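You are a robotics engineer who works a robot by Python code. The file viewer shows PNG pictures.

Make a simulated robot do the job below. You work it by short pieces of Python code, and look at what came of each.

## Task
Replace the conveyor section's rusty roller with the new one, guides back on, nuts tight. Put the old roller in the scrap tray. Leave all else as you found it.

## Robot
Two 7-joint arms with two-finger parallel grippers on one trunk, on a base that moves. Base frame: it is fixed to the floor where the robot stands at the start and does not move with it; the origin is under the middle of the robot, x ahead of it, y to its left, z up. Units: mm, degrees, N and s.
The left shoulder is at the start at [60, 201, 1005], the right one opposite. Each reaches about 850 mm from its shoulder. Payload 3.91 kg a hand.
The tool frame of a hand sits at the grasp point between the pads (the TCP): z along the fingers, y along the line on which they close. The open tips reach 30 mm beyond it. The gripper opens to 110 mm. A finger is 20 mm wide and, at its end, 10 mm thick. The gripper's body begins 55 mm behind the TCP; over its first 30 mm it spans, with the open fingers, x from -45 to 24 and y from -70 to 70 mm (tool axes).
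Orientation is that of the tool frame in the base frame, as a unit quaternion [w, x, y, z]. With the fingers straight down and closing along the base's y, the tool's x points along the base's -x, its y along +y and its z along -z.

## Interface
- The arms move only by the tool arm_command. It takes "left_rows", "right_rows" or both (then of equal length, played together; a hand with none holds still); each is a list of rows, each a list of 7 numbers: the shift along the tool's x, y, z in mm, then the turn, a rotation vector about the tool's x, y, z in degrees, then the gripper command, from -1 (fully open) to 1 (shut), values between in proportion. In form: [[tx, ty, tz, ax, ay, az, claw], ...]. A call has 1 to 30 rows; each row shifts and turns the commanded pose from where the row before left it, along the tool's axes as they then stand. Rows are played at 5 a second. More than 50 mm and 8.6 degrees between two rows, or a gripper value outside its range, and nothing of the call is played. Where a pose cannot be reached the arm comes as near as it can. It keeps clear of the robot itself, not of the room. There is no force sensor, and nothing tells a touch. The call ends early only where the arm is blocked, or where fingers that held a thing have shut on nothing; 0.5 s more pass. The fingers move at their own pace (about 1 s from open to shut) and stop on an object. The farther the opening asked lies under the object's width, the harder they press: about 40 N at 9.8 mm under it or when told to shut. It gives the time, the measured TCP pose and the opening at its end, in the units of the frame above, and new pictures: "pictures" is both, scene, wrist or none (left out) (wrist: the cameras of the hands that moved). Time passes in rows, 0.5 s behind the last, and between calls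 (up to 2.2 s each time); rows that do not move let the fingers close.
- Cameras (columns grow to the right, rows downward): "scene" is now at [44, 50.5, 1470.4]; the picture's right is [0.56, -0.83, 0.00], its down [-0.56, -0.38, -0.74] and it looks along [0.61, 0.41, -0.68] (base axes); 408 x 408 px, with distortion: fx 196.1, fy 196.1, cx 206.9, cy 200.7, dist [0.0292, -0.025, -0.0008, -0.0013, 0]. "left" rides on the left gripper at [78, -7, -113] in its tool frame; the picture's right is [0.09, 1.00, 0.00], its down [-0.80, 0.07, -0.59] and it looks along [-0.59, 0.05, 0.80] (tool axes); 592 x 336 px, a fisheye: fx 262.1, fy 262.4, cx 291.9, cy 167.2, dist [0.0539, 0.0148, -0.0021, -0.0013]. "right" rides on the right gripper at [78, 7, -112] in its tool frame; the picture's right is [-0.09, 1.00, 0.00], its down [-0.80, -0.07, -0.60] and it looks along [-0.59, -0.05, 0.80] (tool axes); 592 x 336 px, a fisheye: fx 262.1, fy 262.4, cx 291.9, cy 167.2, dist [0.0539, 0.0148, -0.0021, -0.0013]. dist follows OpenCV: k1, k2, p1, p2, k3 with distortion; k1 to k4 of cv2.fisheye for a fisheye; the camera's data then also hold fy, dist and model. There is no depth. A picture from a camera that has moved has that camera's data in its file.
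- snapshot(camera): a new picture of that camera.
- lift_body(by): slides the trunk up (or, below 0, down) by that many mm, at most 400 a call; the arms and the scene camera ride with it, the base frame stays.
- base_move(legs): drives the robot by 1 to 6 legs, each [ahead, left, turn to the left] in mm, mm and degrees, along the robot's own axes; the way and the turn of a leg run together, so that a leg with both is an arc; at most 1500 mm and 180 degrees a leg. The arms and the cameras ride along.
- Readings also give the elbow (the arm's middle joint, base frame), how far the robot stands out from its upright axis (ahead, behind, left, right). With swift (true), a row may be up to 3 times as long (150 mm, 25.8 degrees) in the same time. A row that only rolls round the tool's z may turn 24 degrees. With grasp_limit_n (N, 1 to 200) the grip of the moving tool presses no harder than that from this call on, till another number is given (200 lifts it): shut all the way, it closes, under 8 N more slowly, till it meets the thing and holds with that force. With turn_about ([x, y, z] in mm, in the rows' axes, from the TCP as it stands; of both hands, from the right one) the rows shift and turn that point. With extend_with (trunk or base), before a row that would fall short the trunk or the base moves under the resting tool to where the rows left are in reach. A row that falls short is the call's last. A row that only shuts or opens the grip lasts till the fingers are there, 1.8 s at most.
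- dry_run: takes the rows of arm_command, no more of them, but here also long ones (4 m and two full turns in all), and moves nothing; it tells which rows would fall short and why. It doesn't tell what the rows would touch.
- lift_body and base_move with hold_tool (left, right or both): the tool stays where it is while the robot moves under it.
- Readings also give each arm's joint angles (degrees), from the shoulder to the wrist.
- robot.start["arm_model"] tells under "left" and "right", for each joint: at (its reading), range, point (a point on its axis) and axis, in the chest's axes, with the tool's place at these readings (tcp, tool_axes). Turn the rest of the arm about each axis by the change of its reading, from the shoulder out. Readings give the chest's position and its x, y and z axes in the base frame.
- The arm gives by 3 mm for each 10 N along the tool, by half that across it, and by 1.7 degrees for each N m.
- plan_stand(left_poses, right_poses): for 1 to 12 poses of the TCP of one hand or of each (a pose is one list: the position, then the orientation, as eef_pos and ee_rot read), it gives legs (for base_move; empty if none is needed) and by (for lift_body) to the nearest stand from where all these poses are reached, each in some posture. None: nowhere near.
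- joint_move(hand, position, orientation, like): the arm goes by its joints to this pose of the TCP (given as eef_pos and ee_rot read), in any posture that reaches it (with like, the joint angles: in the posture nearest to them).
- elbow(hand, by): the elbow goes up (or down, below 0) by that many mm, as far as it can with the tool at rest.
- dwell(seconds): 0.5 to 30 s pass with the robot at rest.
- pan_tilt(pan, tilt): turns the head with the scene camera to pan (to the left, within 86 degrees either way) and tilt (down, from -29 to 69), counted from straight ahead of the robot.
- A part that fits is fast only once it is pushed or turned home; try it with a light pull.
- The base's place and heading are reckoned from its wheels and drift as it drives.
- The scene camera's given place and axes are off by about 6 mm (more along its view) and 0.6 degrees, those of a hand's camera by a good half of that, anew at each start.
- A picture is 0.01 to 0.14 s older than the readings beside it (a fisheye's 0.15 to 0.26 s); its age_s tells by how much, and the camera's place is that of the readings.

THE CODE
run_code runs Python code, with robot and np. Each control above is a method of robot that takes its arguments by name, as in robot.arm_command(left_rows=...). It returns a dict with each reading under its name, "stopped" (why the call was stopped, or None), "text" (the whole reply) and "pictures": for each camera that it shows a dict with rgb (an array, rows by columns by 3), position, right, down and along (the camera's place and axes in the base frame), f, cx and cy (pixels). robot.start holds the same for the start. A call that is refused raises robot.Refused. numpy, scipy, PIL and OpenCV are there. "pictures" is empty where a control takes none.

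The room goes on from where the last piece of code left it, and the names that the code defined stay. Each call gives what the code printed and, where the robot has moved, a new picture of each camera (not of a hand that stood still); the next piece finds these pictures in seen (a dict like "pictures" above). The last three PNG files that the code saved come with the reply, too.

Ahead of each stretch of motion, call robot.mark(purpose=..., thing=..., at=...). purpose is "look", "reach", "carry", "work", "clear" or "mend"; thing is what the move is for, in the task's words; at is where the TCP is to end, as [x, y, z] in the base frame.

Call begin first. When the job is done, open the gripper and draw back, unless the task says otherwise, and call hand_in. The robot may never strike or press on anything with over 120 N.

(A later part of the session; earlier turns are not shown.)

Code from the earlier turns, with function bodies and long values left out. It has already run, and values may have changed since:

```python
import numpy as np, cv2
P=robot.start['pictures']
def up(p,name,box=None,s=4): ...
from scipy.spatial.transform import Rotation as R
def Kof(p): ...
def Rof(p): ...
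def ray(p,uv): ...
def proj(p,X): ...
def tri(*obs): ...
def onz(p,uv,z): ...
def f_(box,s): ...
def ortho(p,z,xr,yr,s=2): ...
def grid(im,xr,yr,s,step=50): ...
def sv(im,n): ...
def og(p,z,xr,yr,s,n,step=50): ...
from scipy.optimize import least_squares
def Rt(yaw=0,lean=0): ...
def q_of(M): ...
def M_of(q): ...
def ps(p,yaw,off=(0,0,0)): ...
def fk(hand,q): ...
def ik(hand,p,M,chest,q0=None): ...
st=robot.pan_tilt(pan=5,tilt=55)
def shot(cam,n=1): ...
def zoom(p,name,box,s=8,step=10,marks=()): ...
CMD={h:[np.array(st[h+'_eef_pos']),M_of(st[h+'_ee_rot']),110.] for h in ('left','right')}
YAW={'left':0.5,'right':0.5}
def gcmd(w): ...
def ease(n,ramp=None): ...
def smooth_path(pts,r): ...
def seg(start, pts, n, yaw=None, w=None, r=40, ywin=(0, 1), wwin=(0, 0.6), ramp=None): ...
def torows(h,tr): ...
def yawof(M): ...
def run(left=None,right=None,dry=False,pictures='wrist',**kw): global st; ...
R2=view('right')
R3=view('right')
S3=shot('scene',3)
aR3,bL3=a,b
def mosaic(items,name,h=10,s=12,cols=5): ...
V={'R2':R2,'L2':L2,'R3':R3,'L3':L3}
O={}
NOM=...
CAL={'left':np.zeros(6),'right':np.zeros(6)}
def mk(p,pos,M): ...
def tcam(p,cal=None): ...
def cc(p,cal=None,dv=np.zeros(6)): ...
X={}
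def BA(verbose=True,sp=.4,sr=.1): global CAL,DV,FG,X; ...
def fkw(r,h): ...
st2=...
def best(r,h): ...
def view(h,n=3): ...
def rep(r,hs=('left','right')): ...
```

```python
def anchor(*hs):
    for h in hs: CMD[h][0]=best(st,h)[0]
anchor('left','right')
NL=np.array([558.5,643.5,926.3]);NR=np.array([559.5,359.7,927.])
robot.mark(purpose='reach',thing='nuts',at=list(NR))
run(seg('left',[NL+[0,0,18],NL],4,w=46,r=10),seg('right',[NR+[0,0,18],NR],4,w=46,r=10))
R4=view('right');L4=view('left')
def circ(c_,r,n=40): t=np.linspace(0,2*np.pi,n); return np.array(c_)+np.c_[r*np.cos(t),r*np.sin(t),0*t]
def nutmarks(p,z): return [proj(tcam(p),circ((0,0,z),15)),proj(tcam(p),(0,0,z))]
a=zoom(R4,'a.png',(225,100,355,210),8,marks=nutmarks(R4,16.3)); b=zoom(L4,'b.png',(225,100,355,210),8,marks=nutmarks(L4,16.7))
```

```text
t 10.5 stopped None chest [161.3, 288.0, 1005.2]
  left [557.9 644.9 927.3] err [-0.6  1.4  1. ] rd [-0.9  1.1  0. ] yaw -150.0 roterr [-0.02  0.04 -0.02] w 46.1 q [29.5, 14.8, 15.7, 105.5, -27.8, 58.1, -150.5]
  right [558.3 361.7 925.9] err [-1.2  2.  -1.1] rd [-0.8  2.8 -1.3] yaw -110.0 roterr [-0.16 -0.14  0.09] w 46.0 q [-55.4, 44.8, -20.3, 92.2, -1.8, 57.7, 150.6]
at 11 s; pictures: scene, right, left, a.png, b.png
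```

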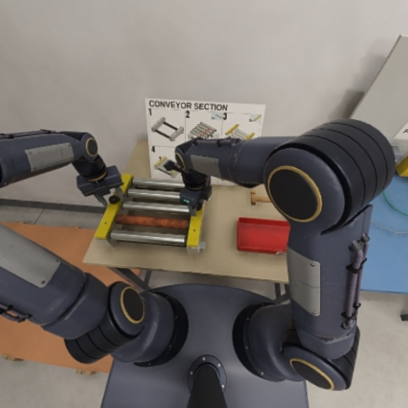

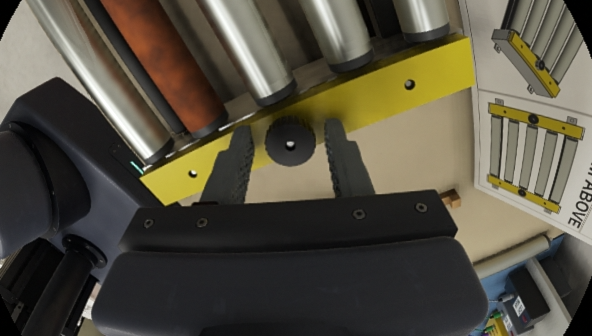

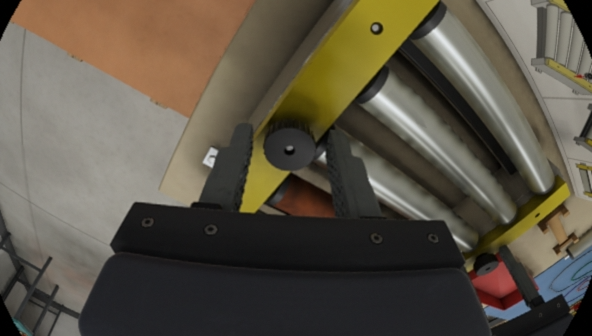

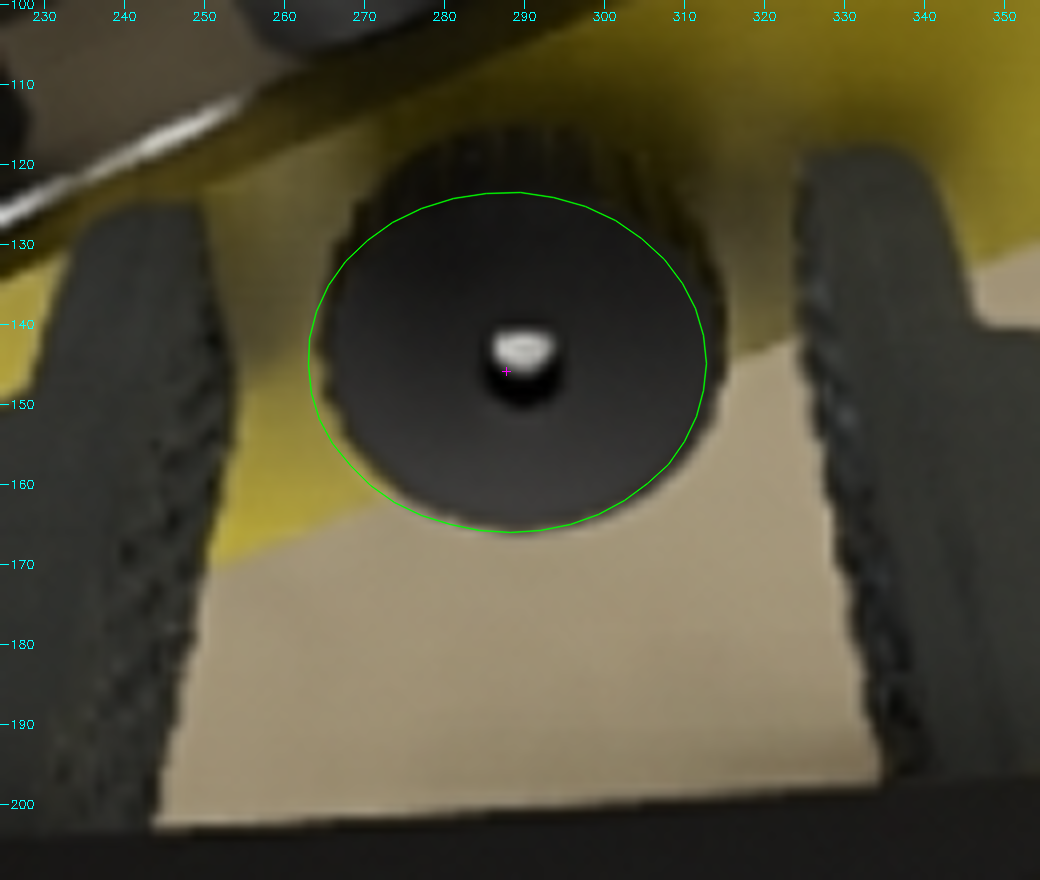

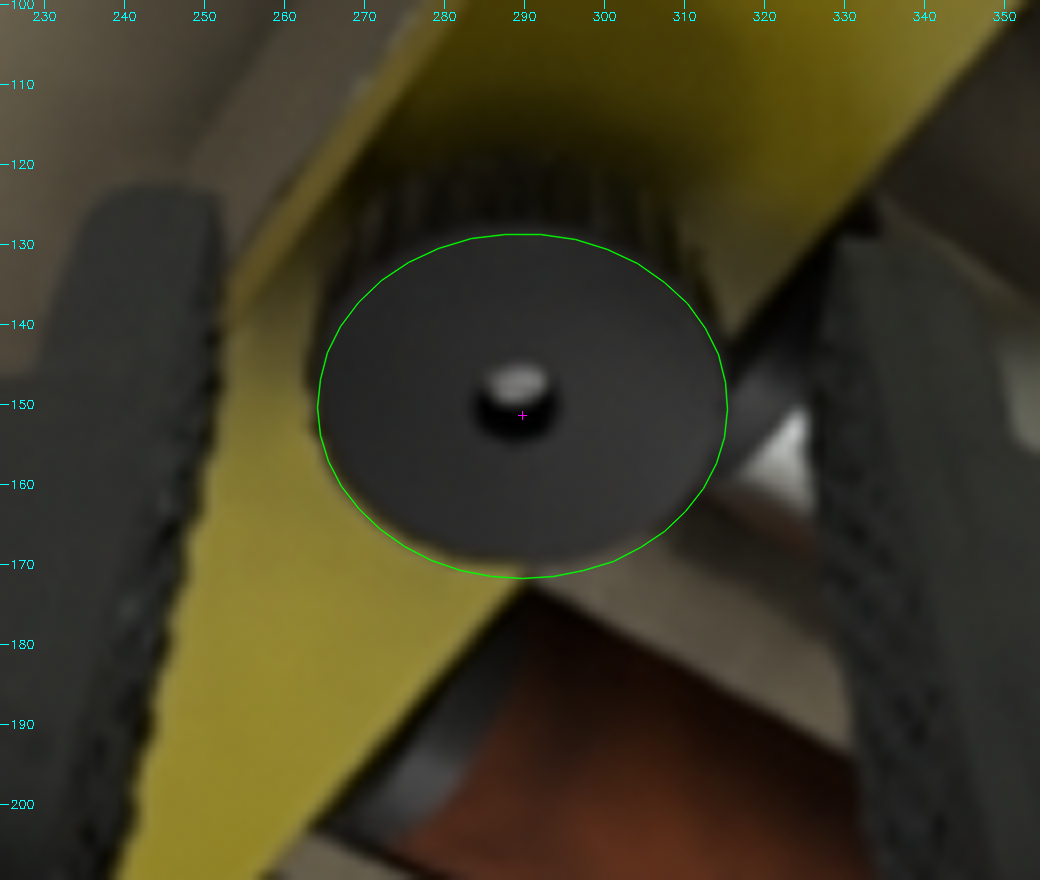

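```python
V['R4']=R4;V['L4']=L4
for h,k in (('left','L'),('right','R')):
    d=V[k+'3']['tp']-V[k+'3']['cmd'][0]
    V[k+'2']['tp']=V[k+'2']['cmd'][0]+d; V[k+'4']['tp']=V[k+'4']['cmd'][0].copy()
def view(h,n=3):
    p=shot(h,n); p['tp']=CMD[h][0].copy(); p['tM']=best(st,h)[1]; p['w']=st[h+'_width']; p['hand']=h; p['cmd']=(CMD[h][0].copy(),CMD[h][1].copy()); p['st']=st; return p
def holec(p,uv,r=9):
    # centre of a non-yellow hole in a yellow face
    im=np.array(p['rgb'],float); u,v=int(round(uv[0])),int(round(uv[1])); t=im[v-r:v+r+1,u-r:u+r+1]
    y=(t[...,0]+t[...,1])/2-t[...,2]; yy,xx=np.mgrid[-r:r+1,-r:r+1]; rr=np.hypot(xx,yy)
    bg=np.median(y[rr>r-1]); m=np.clip((1-y/bg-.15)/.7,0,1)*(rr<r)
    return (u+(m*xx).sum()/m.sum(),v+(m*yy).sum()/m.sum())
O.update({('R4','nutR'):a(523,369),('L4','nutL'):b(517,404),('R4','pinRb'):holec(R4,(409,84)),('R4','pinRf'):holec(R4,(192,173)),('L4','pinLb'):holec(L4,(376,28),10)})
mosaic([(v+k,V[v],uv) for (v,k),uv in O.items() if v[1]=='4'],'a.png')
def BA(verbose=True,sp=.4,sr=.1):
    global CAL,X,DV,FG,OFFL
    names=sorted({k for v,k in O if k[0]!='f' and sum(kk==k for _,kk in O)>1}); vs=list(V); nv=18+6*len(vs)
    x0=np.r_[np.zeros(12),[9,30,0],np.zeros(3+6*len(vs)),np.concatenate([tri(*[(cc(V[v]),uv) for (v,kk),uv in O.items() if kk==k])[0] for k in names])]
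    def unpack(x): return {'left':x[:6],'right':x[6:12]},x[12:15],x[15:18],dict(zip(vs,x[18:nv].reshape(-1,6))),dict(zip(names,x[nv:].reshape(-1,3)))
    def res(x,out=False):
        cal,fg,off,dv,XX=unpack(x); r=[];lab=[]
        for v in vs:
            ks=[k for (vv,k) in O if vv==v and k in XX]; of=off*(V[v]['hand']=='left')
            if ks:
                e=np.atleast_2d(proj(cc(V[v],cal,dv[v]),[XX[k]+of for k in ks]))-[O[(v,k)] for k in ks]; r+=list(e/.35); lab+=[(v,k,ee.round(1)) for k,ee in zip(ks,e)]
            ks=[k for (vv,k) in O if vv==v and k[0]=='f']
            if ks:
                e=np.atleast_2d(proj(tcam(V[v],cal),[[-fg[0] if 'b' in k else fg[0],(V[v]['w']/2+fg[2])*(1 if k[-1]=='+' else -1),fg[1]] for k in ks]))-[O[(v,k)] for k in ks]
                r+=[ee/[.4,1.5 if 'b' in k else .5] for k,ee in zip(ks,e)]; lab+=[(v,k,ee.round(1)) for k,ee in zip(ks,e)]
        if out: return lab
        return np.r_[np.ravel(r),x[:12]/np.tile([3.5,3.5,3.5,.3,.3,.3],2),(fg-[9,30,0])/[2,.5,.7],off/1.5,np.concatenate([d/[sp,sp,sp,sr,sr,sr] for d in dv.values()])]
    s_=least_squares(res,x0,loss='soft_l1',f_scale=2); CAL,FG,OFFL,DV,X=unpack(s_.x)
    sd=np.sqrt(np.diag(np.linalg.inv(s_.jac.T@s_.jac))); SD=unpack(sd)[-1]
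    print('cal',{k:v.round(2) for k,v in CAL.items()},'fg',FG.round(2),'left frame offset',OFFL.round(2),'cost',round(s_.cost,1))
    if verbose:
        for v in vs: print(v,DV[v].round(2))
    for k in names: print(k,X[k].round(1),SD[k].round(1))
    print([l for l in res(s_.x,True) if np.abs(l[2]).max()>.7])
BA()
print('NL',X['nutL']+OFFL-DV['L4'][:3],'NR',X['nutR']-DV['R4'][:3])
```

```text
cal {'left': array([ 4.22,  1.74, -0.54, -0.02, -0.07,  0.03]), 'right': array([ 4.81,  4.22, -6.65, -0.03, -0.  , -0.03])} fg [ 9.23 30.11  0.65] left frame offset [-0.2  -0.11 -1.71] cost 24.6
R2 [ 0.05  0.1  -0.07 -0.02  0.    0.06]
L2 [-0.06  0.01  0.06  0.01 -0.02 -0.07]
R3 [ 0.42 -0.21 -0.01 -0.02 -0.03 -0.03]
L3 [ 0.18  0.36 -0.12  0.02  0.    0.06]
R4 [-0.52  0.09 -0.02  0.    0.02  0.01]
L4 [-0.1  -0.37  0.17 -0.01 -0.01 -0.02]
gLfi [429.9 627.  893.6] [0.7 0.9 1.1]
gLfo [428.1 660.2 894. ] [0.8 0.9 1.1]
gRbi [689.5 376.7 893.3] [0.7 0.7 1.2]
gRbo [690.  342.  892.8] [0.7 0.8 1.3]
gRfi [430.7 375.9 892.8] [0.6 0.6 1.2]
nutL [558.7 643.7 911.3] [0.8 0.9 1.2]
nutR [560.1 359.4 911.5] [0.4 0.5 1. ]
pinLb [641.5 644.2 894.1] [0.7 1.  1.5]
pinLf [475.6 643.6 893.8] [0.7 0.9 1.2]
pinRb [642.8 359.6 893.3] [0.5 0.6 1.1]
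pinRf [477.5 359.  893.4] [0.5 0.4 0.9]
tabFL [369.2 710.1 819. ] [0.9 1.  1.2]
[('R2', 'fb-', array([-0.5, -1.3])), ('L2', 'gRbi', array([1.3, 0.7])), ('L2', 'fb+', array([ 0.3, -1. ])), ('L3', 'fb-', array([0.2, 1.4]))]
NL [558.59318454 644.00400864 909.43026822] NR [560.6099035  359.31665025 911.5195304 ]
at 11 s; pictures: a.png
```

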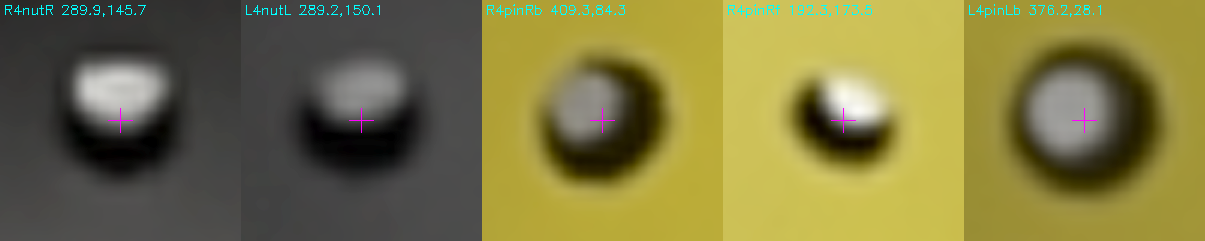

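```python
NL=np.array([558.6,643.9,926.0]);NR=np.array([560.5,359.4,927.5])
def grip(s_,w): p,y,_=(CMD[s_][0],YAW[s_],0) if isinstance(s_,str) else s_[:3]; return [(np.array(p,float),y,w)]
def last(t): return t[-1][:3]
tl=[(NL,-150,40),(NL,-150,0)];tr=[(NR,-110,40),(NR,-110,0)]
robot.mark(purpose='work',thing='nuts',at=list(NR))
try:
    run(tl+seg(last(tl),[NL+[0,0,1.5]],17,yaw=162,ramp=2.5),tr+seg(last(tr),[NR+[0,0,1.5]],17,yaw=202,ramp=2.5))
except robot.Refused as e:
    print(e)
    run(tl+seg(last(tl),[],17,yaw=162,ramp=2.5),tr+seg(last(tr),[],17,yaw=202,ramp=2.5))
R5=view('right');L5=view('left')
a=zoom(R5,'a.png',(225,100,355,210),7,marks=nutmarks(R5,16)); b=zoom(L5,'b.png',(225,100,355,210),7,marks=nutmarks(L5,16.5))
```

```text
t 15.1 stopped None chest [162.1, 286.4, 1005.9]
  left [558.6 644.1 928.8] err [-0.   0.2  1.3] rd [-0.1  1.3 -0.2] yaw 162.0 roterr [0.09 0.01 0.09] w 29.5 q [-6.8, 15.6, -27.4, 105.5, -14.5, 54.5, 150.1]
  right [560.4 360.  928.3] err [-0.1  0.6 -0.7] rd [-0.5  1.5 -1.2] yaw 202.0 roterr [-0.09  0.08  0.06] w 29.3 q [-10.4, 53.6, 48.2, 91.8, -51.9, 75.7, -125.1]
at 15 s; pictures: scene, right, left, a.png, b.png
```

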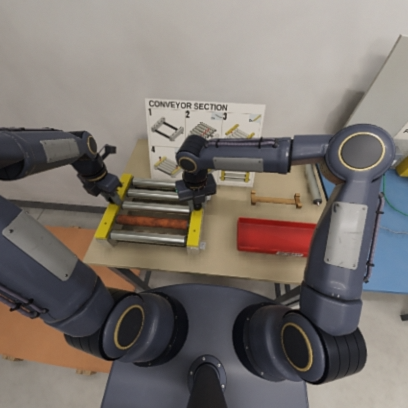

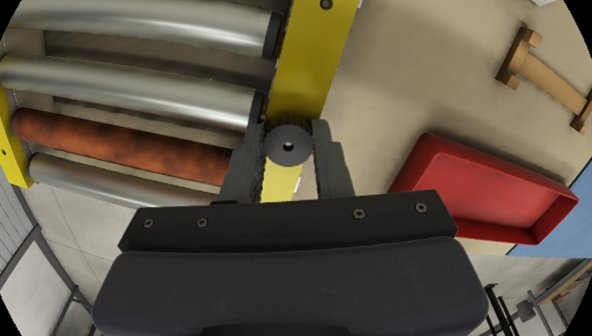

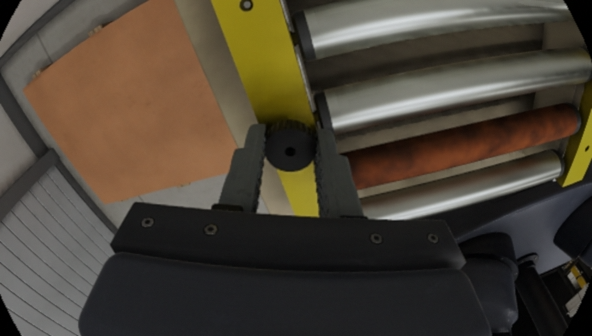

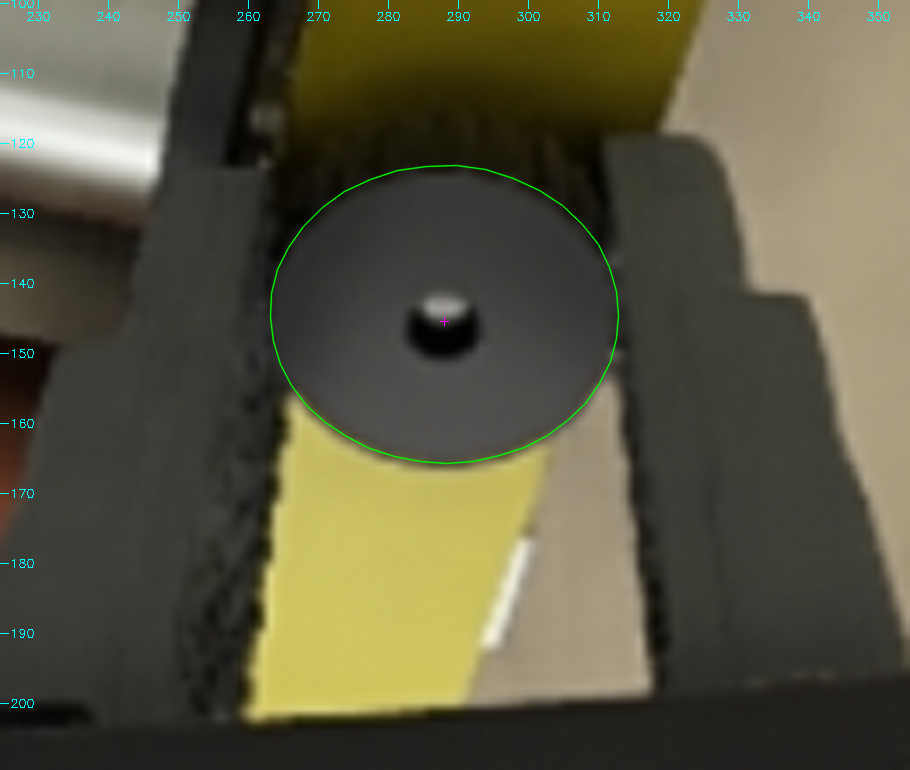

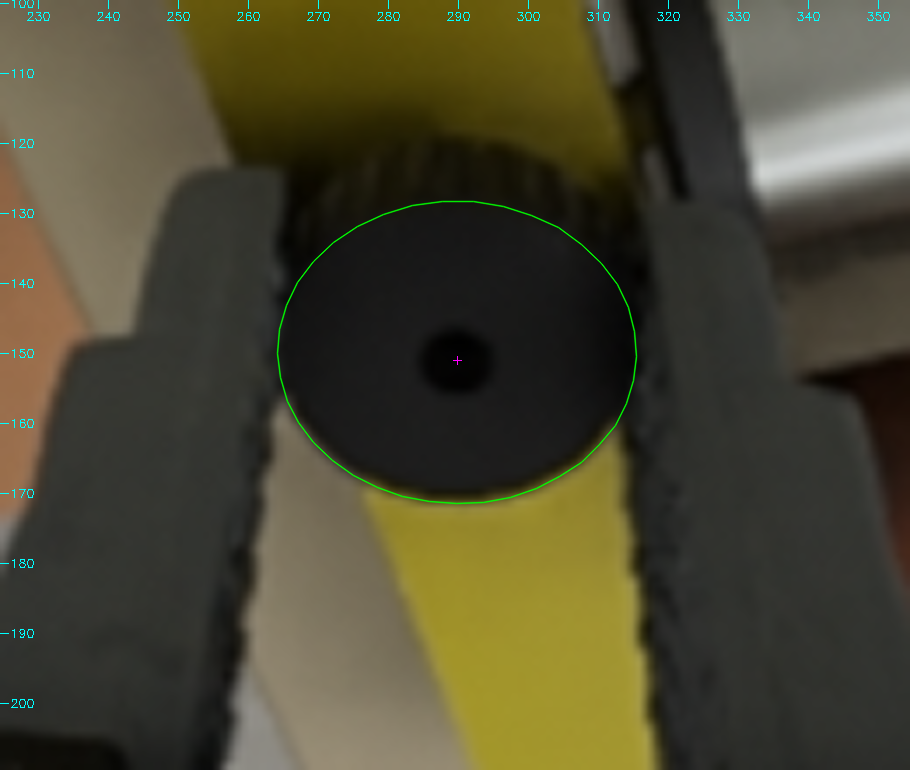

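```python
S5=shot('scene',6)
def loc(p,ks,r=9,free=(0,1,2)):
    of=OFFL*(p['hand']=='left'); uv=[holec(p,holec(p,proj(cc(p),X[k]+of),rr),rr) for k,rr in ks]
    def res(d): return np.r_[(np.atleast_2d(proj(cc(p,None,np.r_[d,0,0,0]),[X[k]+of for k,_ in ks]))-uv).ravel()/.3,d/[1,1,10]]
    s_=least_squares(res,np.zeros(3)); return s_.x.round(2),s_.fun.round(1)
print([ (k,proj(cc(R5),X[k]).round(1),proj(cc(L5),X[k]+OFFL).round(1)) for k in X if k.startswith('pin')])
mosaic([('R5'+k,R5,proj(cc(R5),X[k])) for k in ('pinRb','pinLf','gLfi')]+[('L5'+k,L5,proj(cc(L5),X[k]+OFFL)) for k in ('pinLb','pinRf')],'a.png')
sS5=zoom(S5,'b.png',(225,150,360,270),8)
up(S5,'c.png',(140,92,272,192),9)
```

```text
[('pinLb', array([-36.7, -33.7]), array([253.7,   2.2])), ('pinLf', array([ -3.3, 141.7]), array([313.1, 220.4])), ('pinRb', array([331.5,   4.8]), array([625.7, -11.1])), ('pinRf', array([260.9, 213.3]), array([580.4, 159.5]))]
at 15 s; pictures: a.png, b.png, c.png
```

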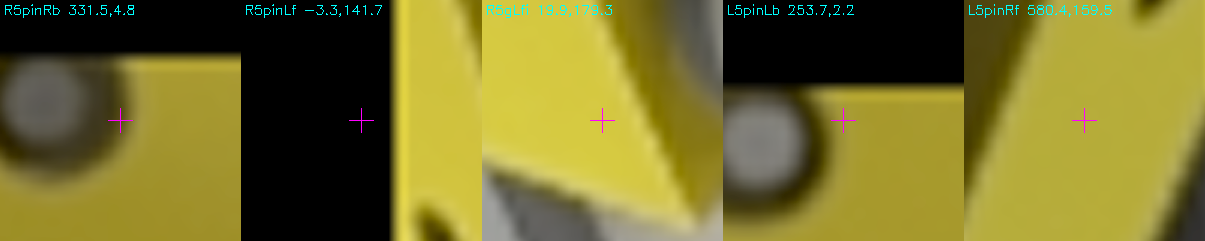

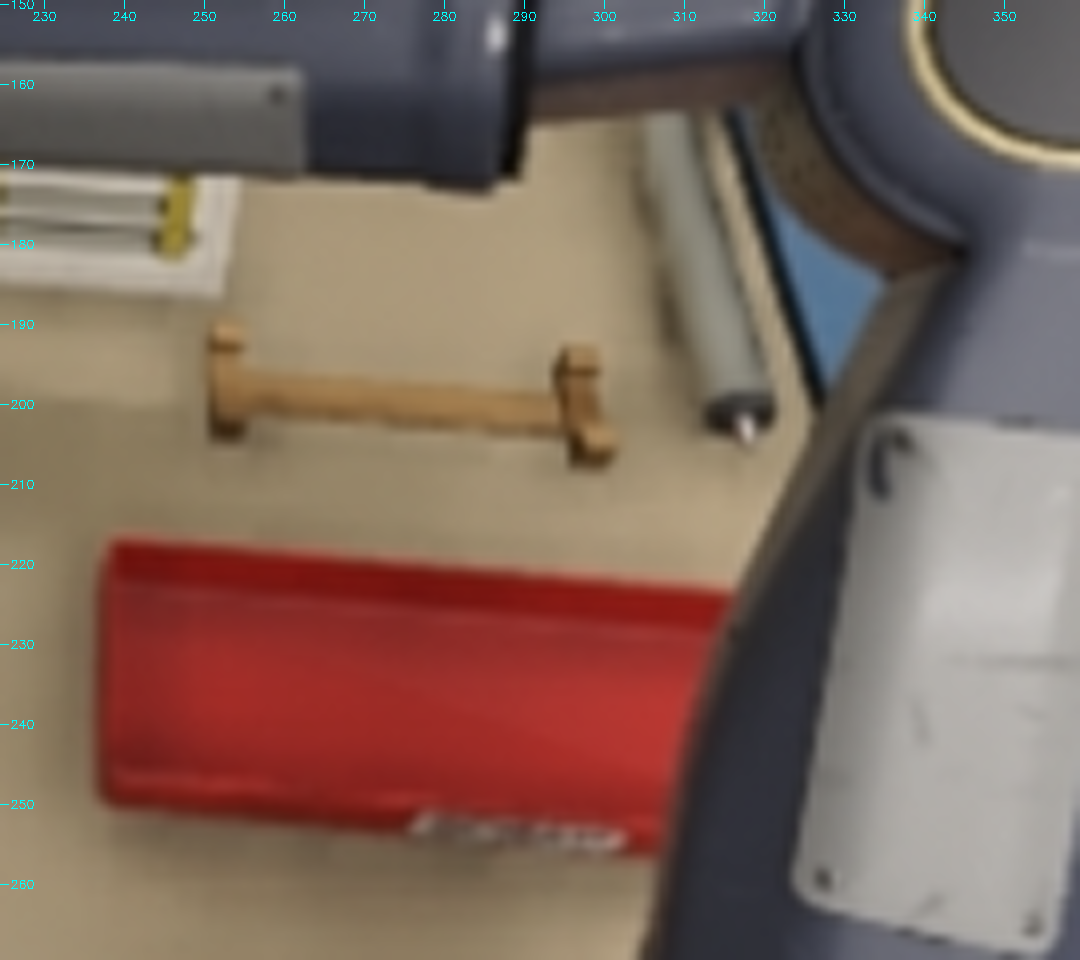

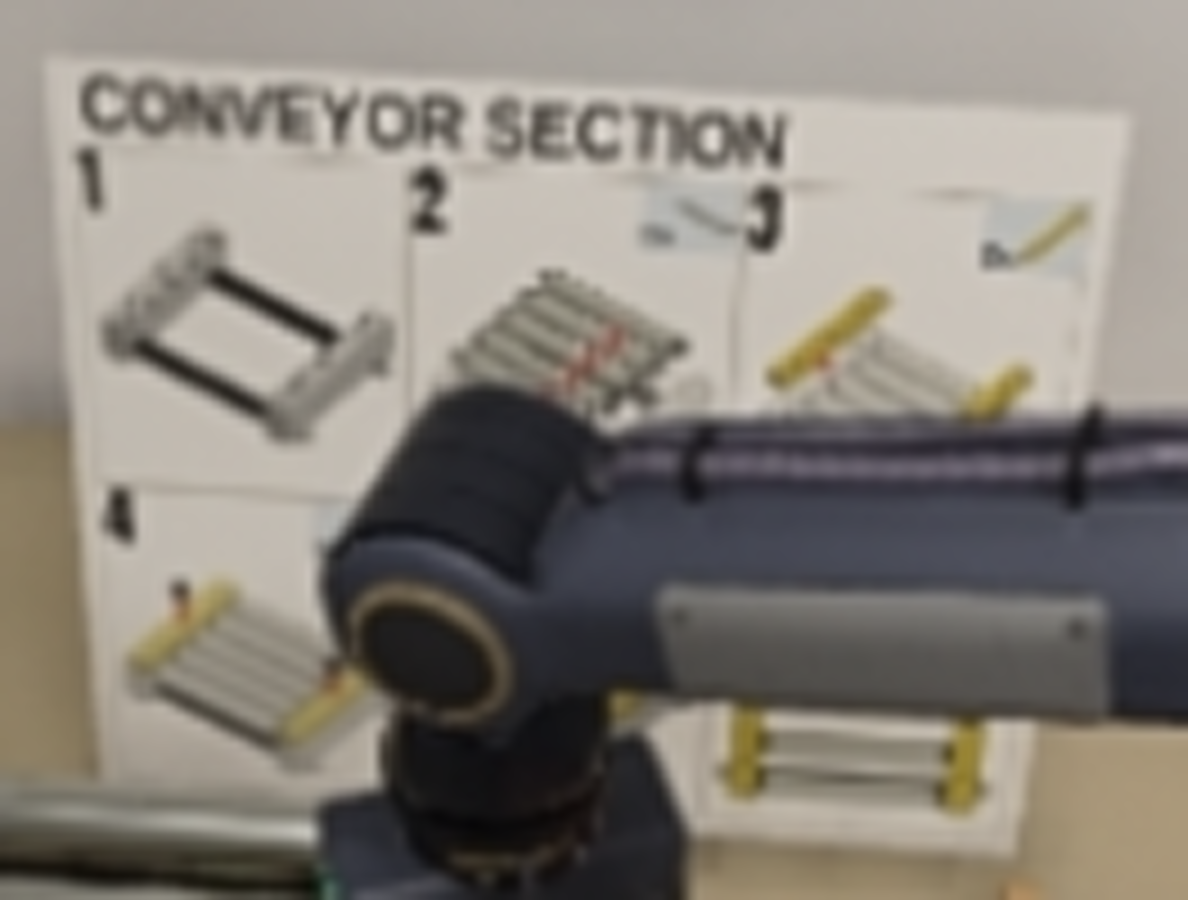

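```python
R5b=view('right');L5b=view('left')
print(R5['age_s'],R5b['age_s'],np.abs(R5b['rgb'].astype(int)-R5['rgb']).mean(),np.abs(st['pictures']['right']['rgb'].astype(int)-R5['rgb']).mean())
print(R5['position'],R5b['position'],R5['right'],R5b['right'])
def pnp(p,obs,sp=3,sr=(.3,.3,3)):
    of=OFFL*(p['hand']=='left')
    def res(d): return np.r_[(np.atleast_2d(proj(cc(p,None,d),[X[k]+of for k in obs]))-list(obs.values())).ravel()/.35,d[:3]/sp,d[3:]/np.array(sr)]
    s_=least_squares(res,np.zeros(6)); print('pose diff',s_.x.round(2),'res',(s_.fun[:-6]*.35).round(1)); return s_.x
oR={'pinRb':(326,3.3),'gLfi':(27.8,188.3),'nutR':a(443,326),'pinLf':(3.3,152)}
oL={'pinLb':(246.3,4.4),'pinRf':(586.3,149),'nutL':b(455,361)}
pnp(R5b,oR);pnp(L5b,oL)
mosaic([(k,R5b,v) for k,v in oR.items()]+[(k,L5b,v) for k,v in oL.items()],'a.png',cols=4)
d=np.abs(S5['rgb'].astype(int)-S3['rgb']).clip(0,63)*4
up(d,'b.png',(60,80,360,300),4)
```

```text
0.208 0.208 2.19698157979408 0.6602165781853282
[ 633.7  384.1 1038.6] [ 633.7  384.1 1038.6] [ 0.2927 -0.9562  0.0018] [ 0.2927 -0.9562  0.0018]
pose diff [ 0.35  0.11 -1.01  0.31  0.19 -2.52] res [-0.1  0.1 -0.3 -0.1  0.1 -0.1  0.1  0.2]
pose diff [-0.   -0.25 -1.2  -0.22  0.05 -2.48] res [-0.2  0.1  0.   0.2  0.2 -0.2]
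at 15 s; pictures: a.png, b.png
```

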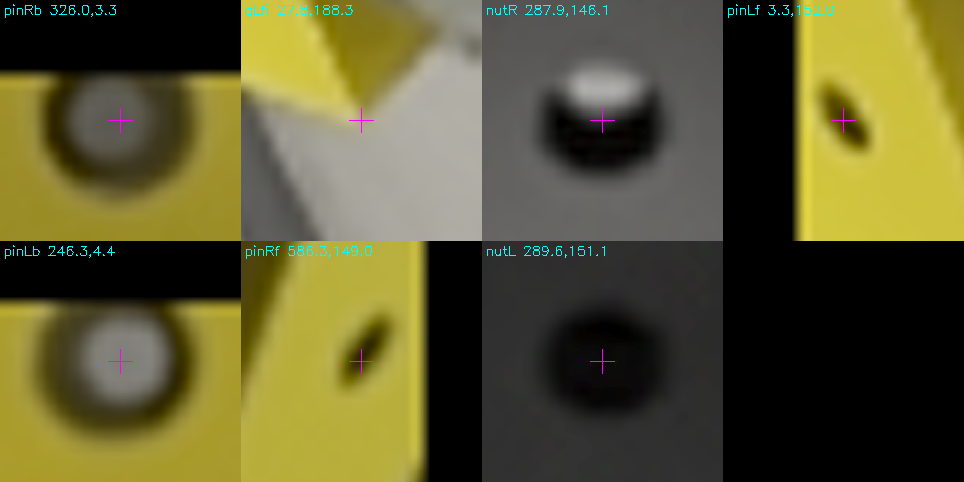

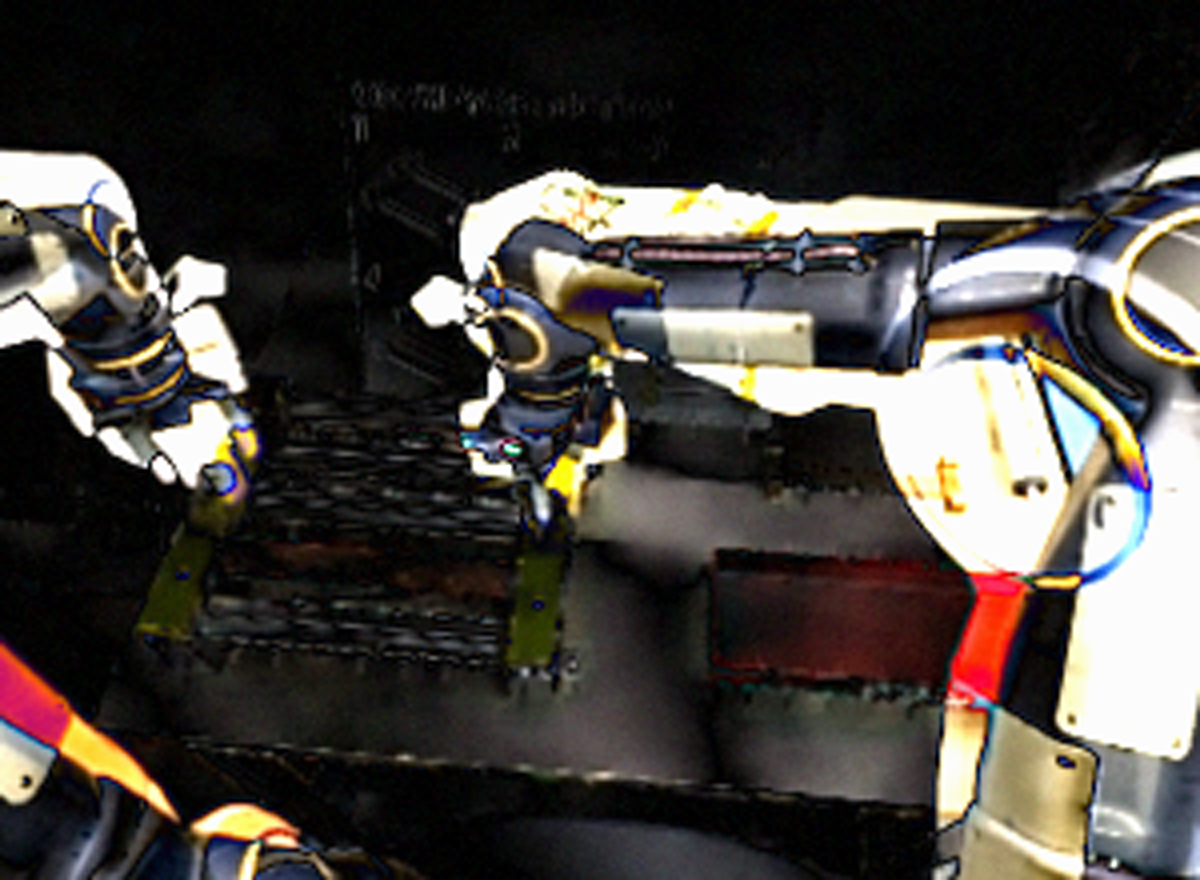

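```python
st=robot.dwell(seconds=0.5); rep(st)
R5=view('right');L5=view('left')
print(np.abs(R5b['rgb'].astype(int)-R5['rgb']).mean())
mosaic([('R5'+k,R5,proj(cc(R5),X[k])) for k in ('pinRb','pinLf','gLfi')]+[('L5'+k,L5,proj(cc(L5),X[k]+OFFL)) for k in ('pinLb','pinRf')],'a.png')
```

```text
t 15.6 stopped None chest [162.1, 286.4, 1005.8]
  left [558.5 644.2 928.7] err [-0.1  0.3  1.2] rd [-0.1  1.3 -0.2] yaw 162.0 roterr [0.09 0.01 0.15] w 29.5 q [-6.8, 15.6, -27.4, 105.5, -14.5, 54.5, 150.1]
  right [559.8 360.2 928.4] err [-0.7  0.8 -0.6] rd [-0.5  1.6 -1.2] yaw 202.0 roterr [-0.13  0.12  0.03] w 29.3 q [-10.5, 53.6, 48.2, 91.8, -51.8, 75.8, -125.1]
11.681398474367224
at 16 s; pictures: scene, a.png
```

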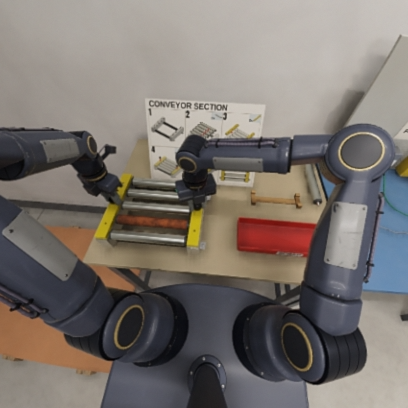

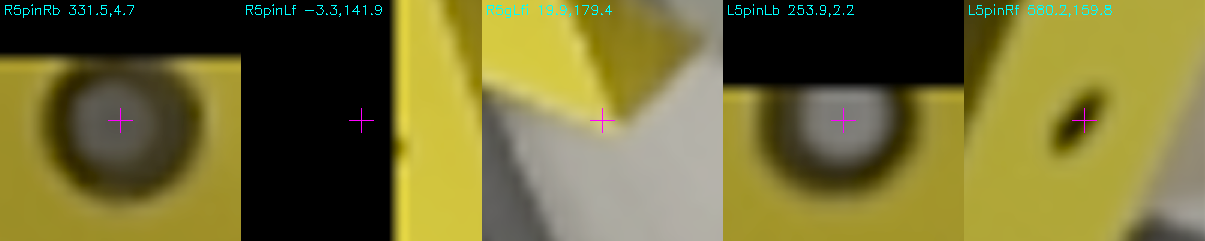

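```python
def rest():
    global st
    st=robot.dwell(seconds=0.5)
def stroke(h,N,z0,y0,y1,z1,wo=39,n=14):
    t=grip(h,wo); t+=seg(last(t),[N+[0,0,z0]],n,yaw=y0,ramp=1.5); t+=grip(last(t),0); t+=seg(last(t),[N+[0,0,z1]],n,yaw=y1,ramp=1.5); return t
robot.mark(purpose='work',thing='nuts',at=list(NR+[0,0,5.5]))
run(stroke('left',NL,1.5,-132,162,5.5),stroke('right',NR,1.5,-90,202,5.5)); rest()
R6=view('right');L6=view('left')
def chk(Rv,Lv):
    mosaic([('R'+k,Rv,proj(cc(Rv),X[k])) for k in ('pinRb','gLfi')]+[('Rn',Rv,(288,146))]+[('L'+k,Lv,proj(cc(Lv),X[k]+OFFL)) for k in ('pinLb','pinRf')]+[('Ln',Lv,(289.6,151))],'a.png',cols=3)
chk(R6,L6)
def relpose(p,q,z=None,mask=None,zs=None):
    # hand shift between two like views, from the picture of the plane z
    g=lambda v:cv2.GaussianBlur(cv2.cvtColor(v['rgb'],cv2.COLOR_RGB2GRAY),(0,0),.7)
    pts=np.array([m[0] for m in mask],np.float32); 
    p1,ok,_=cv2.calcOpticalFlowPyrLK(g(p),g(q),pts.reshape(-1,1,2),None,winSize=(21,21),maxLevel=1)
    print('flow',(p1.reshape(-1,2)-pts).round(2).tolist())
    W=[onz(cc(p),u,m[1]) for u,m in zip(pts,mask)]
    e0=np.atleast_2d(proj(cc(p),W))-pts
    def res(d): return np.r_[(np.atleast_2d(proj(cc(q,None,d),W))-e0-p1.reshape(-1,2)).ravel()/.2,d[:3]/[.5,.5,10],d[3:]/[.1,.1,.5]]
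    print('pose minus command',least_squares(res,np.zeros(6),loss='soft_l1').x.round(2))
mR=[((331,6),893),((21,180),893),((426,132),862),((527,26),835),((252,92),880)]
mL=[((254,4),893),((580,160),893),((555,193),893),((322,96),880)]
relpose(R5,R6,mask=mR);relpose(L5,L6,mask=mL)
```

```text
t 23.5 stopped None chest [162.3, 286.6, 1005.4]
  left [558.7 644.4 929.7] err [ 0.1  0.5 -1.8] rd [ 0.4  0.8 -2.1] yaw 162.0 roterr [ 0.05 -0.01 -0.18] w 29.4 q [-6.2, 15.4, -26.6, 105.4, -14.9, 54.8, 150.1]
  right [559.5 359.9 929.5] err [-1.   0.5 -3.5] rd [-1.4  1.5 -4. ] yaw 202.0 roterr [ 0.11  0.21 -0.04] w 29.3 q [-10.2, 53.4, 48.5, 91.9, -51.6, 75.8, -125.2]
flow [[-0.25999999046325684, -1.6399999856948853], [1.3700000047683716, -2.190000057220459], [0.5, -0.7099999785423279], [0.8100000023841858, -0.5899999737739563], [0.47999998927116394, -1.9800000190734863]]
pose minus command [-0.78 -0.42 -3.    0.14 -0.02  0.07]
flow [[-0.5299999713897705, 0.9200000166893005], [-0.12999999523162842, -1.6699999570846558], [0.10000000149011612, -1.4199999570846558], [-0.49000000953674316, -0.28999999165534973]]
pose minus command [ 0.31 -0.1  -2.93  0.05 -0.03 -0.01]
at 24 s; pictures: scene, a.png
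```

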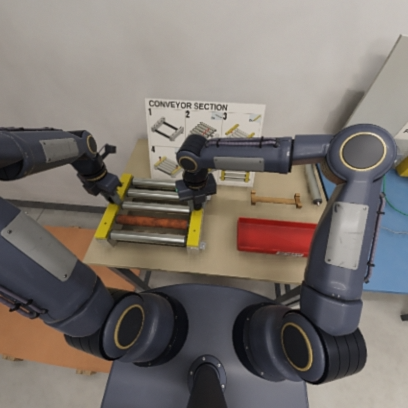

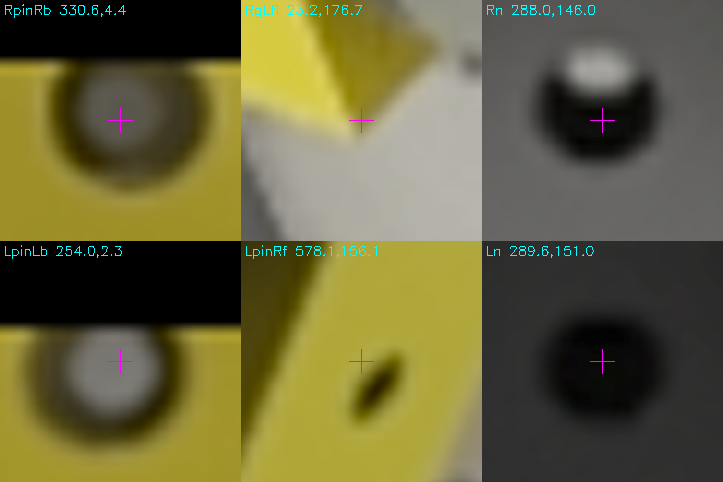

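```python
def gam(p,g=.5):
    q=dict(p); q['rgb']=(255*(p['rgb']/255.)**g).astype(np.uint8); return q
mosaic([('R4',gam(R4),(290,145.7)),('R5',gam(R5),(288,146)),('R6',gam(R6),(287.7,145)),('L4',gam(L4),(289,150)),('L5',gam(L5),(289.6,151)),('L6',gam(L6),(289.6,151.4))],'a.png',cols=3,h=8,s=22)
mosaic([('R4',gam(R4,.7),(290,138)),('R5',gam(R5,.7),(288,138)),('R6',gam(R6,.7),(288,138)),('L4',gam(L4,.7),(289,142)),('L5',gam(L5,.7),(289.6,142)),('L6',gam(L6,.7),(289.6,142))],'b.png',cols=3,h=36,s=6)
```

```text
at 24 s; pictures: a.png, b.png
```

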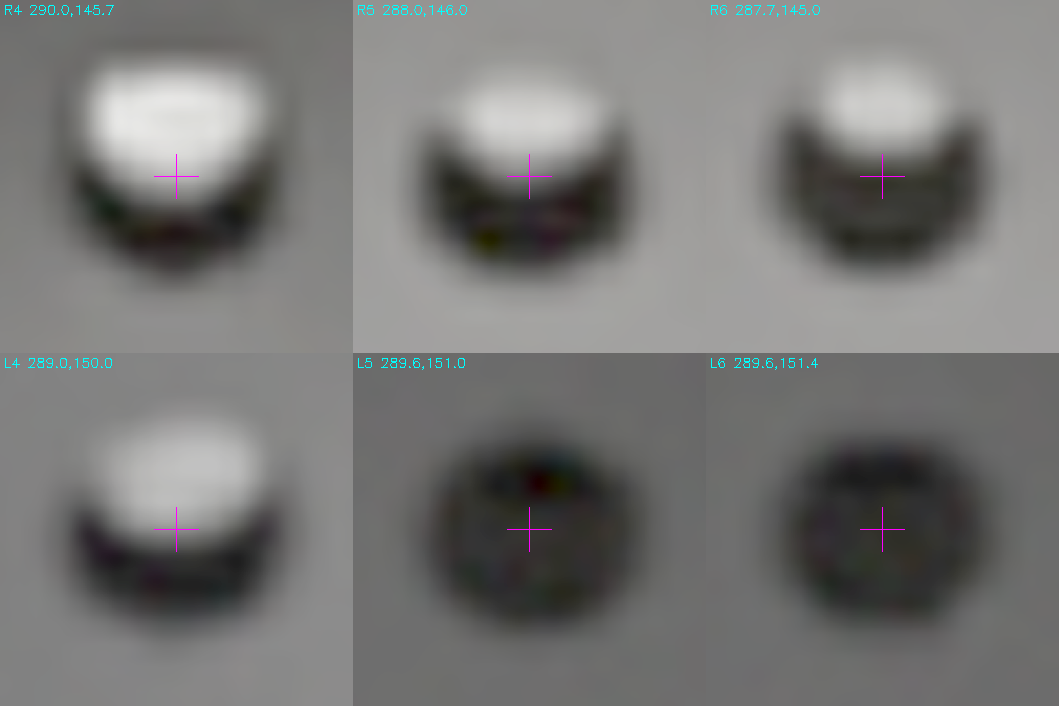

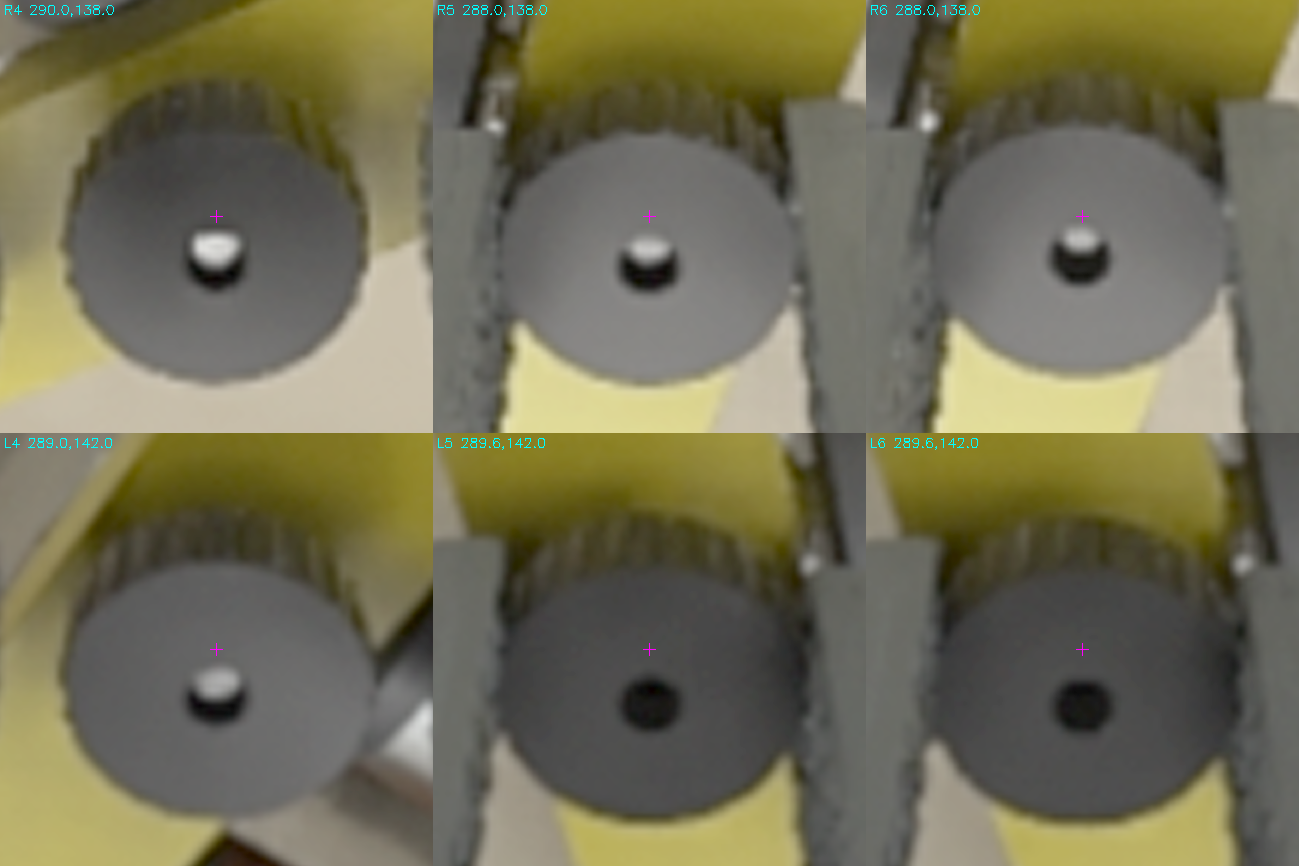

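```python
ZB={'left':fkw(L5['st'],'left')[0][2]-L5['st']['chest position'][2],'right':fkw(R5['st'],'right')[0][2]-R5['st']['chest position'][2]}
def rise(h): return 1.0+fkw(st,h)[0][2]-st['chest position'][2]-ZB[h]+(-449-st['trunk travel left (down, up)'][0])
print(rise('left'),rise('right'))
turns={'left':(312+294)/360,'right':(312+292)/360}
zn=1.9
NR[0]=560.3
for i in range(4):
    robot.mark(purpose='work',thing='nuts',at=list(NR+[0,0,zn+3.6]))
    run(stroke('left',NL,zn,-130,160,zn+3.6),stroke('right',NR,zn,-88,202,zn+3.6),pictures=None)
    for h in turns: turns[h]+=290/360
    rl,rr=rise('left'),rise('right'); print('cmd',zn+3.6,'rise',round(rl,2),round(rr,2),turns)
    if st['stopped'] or max(rl,rr)>zn+2.4: break
    zn+=0.9
rest();R7=view('right');L7=view('left');chk(R7,L7)
relpose(R5,R7,mask=mR);relpose(L5,L7,mask=mL)
```

```text
2.0448010870655935 2.4911525635534417
t 31.7 stopped None chest [162.0, 288.6, 1005.2]
  left [558.6 645.1 929.8] err [ 0.   1.2 -1.7] rd [ 0.6  0.7 -2. ] yaw 160.0 roterr [ 0.03 -0.05 -0.15] w 28.9 q [-5.7, 15.2, -25.8, 105.5, -15.2, 54.8, 148.5]
  right [559.9 361.3 929.4] err [-0.4  1.9 -3.6] rd [ 0.4  1.6 -5.3] yaw 202.0 roterr [0.27 0.03 0.17] w 29.6 q [-9.8, 53.5, 49.2, 92.1, -52.2, 75.9, -125.0]
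cmd 5.5 rise 2.2 3.09 {'left': 2.488888888888889, 'right': 2.4833333333333334}
t 39.5 stopped None chest [161.8, 288.3, 1005.5]
  left [557.6 645.3 931. ] err [-1.   1.4 -1.4] rd [-0.4  1.3 -1.3] yaw 160.0 roterr [ 0.18  0.09 -0.01] w 29.4 q [-5.7, 15.1, -25.7, 105.5, -15.5, 55.1, 148.9]
  right [560.1 361.6 930.5] err [-0.2  2.2 -3.4] rd [ 1.1  1.1 -4.1] yaw 202.0 roterr [-0.02 -0.02  0.37] w 29.4 q [-10.2, 53.6, 48.9, 91.7, -52.0, 76.2, -125.3]
cmd 6.4 rise 2.99 3.41 {'left': 3.2944444444444443, 'right': 3.2888888888888888}
t 47.1 stopped None chest [161.4, 287.9, 1004.6]
  left [557.8 645.1 933.5] err [-0.8  1.2  0.2] rd [ 0.   0.6 -0.4] yaw 160.0 roterr [-0.19  0.05 -0.09] w 29.2 q [-4.9, 14.8, -24.8, 105.0, -15.3, 55.9, 148.6]
  right [559.7 360.7 934.3] err [-0.6  1.3 -0.5] rd [-1.   0.9 -0.3] yaw 202.0 roterr [-0.08 -0.01 -0.05] w 28.9 q [-9.9, 53.6, 49.7, 91.3, -52.1, 77.2, -124.9]
cmd 7.3 rise 6.65 7.83 {'left': 4.1, 'right': 4.094444444444444}
flow [[-2.7699999809265137, -1.2200000286102295], [1.2400000095367432, -4.380000114440918], [-3.0799999237060547, -2.299999952316284], [-5.0, -1.159999966621399], [0.8299999833106995, -4.550000190734863]]
pose minus command [-0.36 -0.79 -0.09 -0.08 -0.12  0.29]
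flow [[-5.329999923706055, 1.2799999713897705], [0.15000000596046448, -13.350000381469727], [1.7200000286102295, -12.390000343322754], [-2.9100000858306885, -4.980000019073486]]
pose minus command [-0.24 -0.33  0.22  0.04  0.01  0.25]
at 48 s; pictures: scene, right, left, a.png
```

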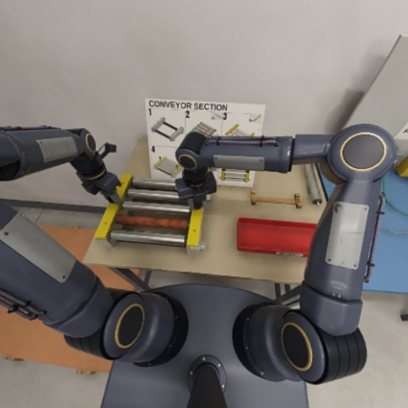

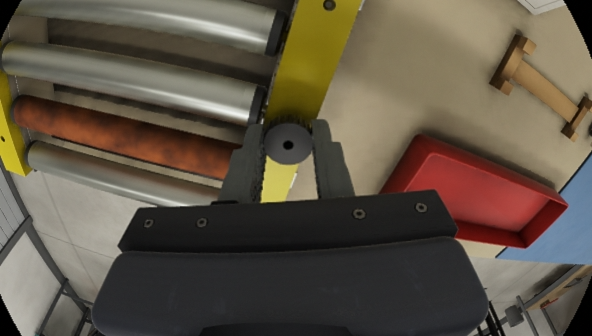

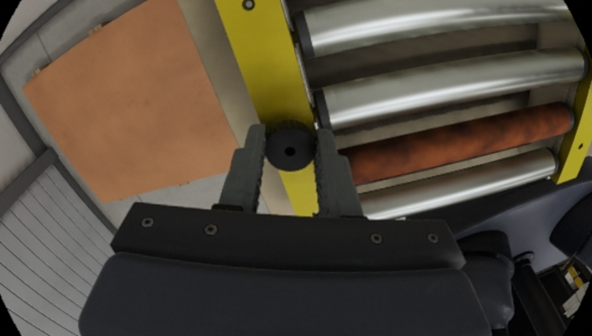

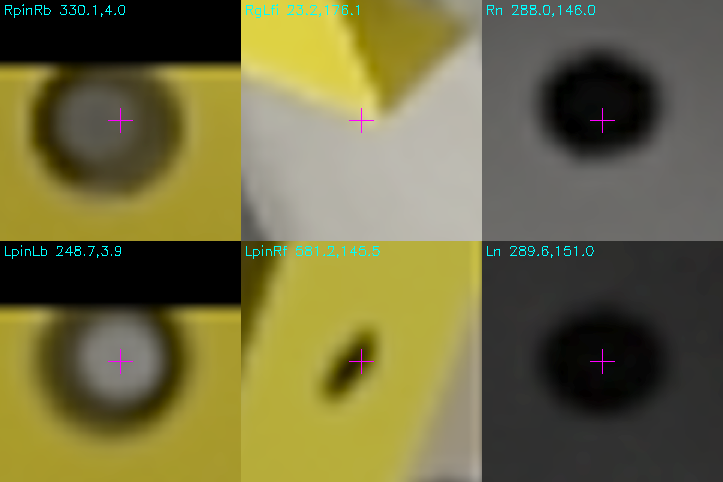

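```python
og(cc(R2),818.5,(340,760),(100,740),2,'a.png')
PL=np.array([403,592,850.6]);PR=np.array([408,258,852.])
tl=seg('left',[NL+[0,0,28]],2,ramp=1); tr=seg('right',[NR+[0,0,28]],2,ramp=1)
tl=seg('left',[NL+[0,0,45],[PL[0],PL[1],NL[2]+45],PL+[0,0,8]],28,yaw=0,r=[(20,20),(40,35)],ywin=(.06,.8),ramp=2)
tr=seg('right',[NR+[0,0,45],[PR[0],PR[1],NR[2]+45],PR+[0,0,8]],28,yaw=180,r=[(20,20),(70,80)],ywin=(.06,.8),ramp=2)
run(tl,tr,dry=True)
print([(p.round(0).tolist(),round(y)) for p,y,w in tl[15:]])
```

```text
left_rows 28 max step 11.2 8.3
right_rows 28 max step 11.4 1.1
every row is in reach
[([427.0, 600.0, 970.0], 48), ([417.0, 597.0, 966.0], 40), ([409.0, 594.0, 958.0], 32), ([405.0, 593.0, 948.0], 23), ([403.0, 592.0, 937.0], 15), ([403.0, 592.0, 926.0], 7), ([403.0, 592.0, 915.0], 0), ([403.0, 592.0, 904.0], 0), ([403.0, 592.0, 892.0], 0), ([403.0, 592.0, 881.0], 0), ([403.0, 592.0, 870.0], 0), ([403.0, 592.0, 861.0], 0), ([403.0, 592.0, 859.0], 0)]
at 48 s; pictures: scene, a.png
```

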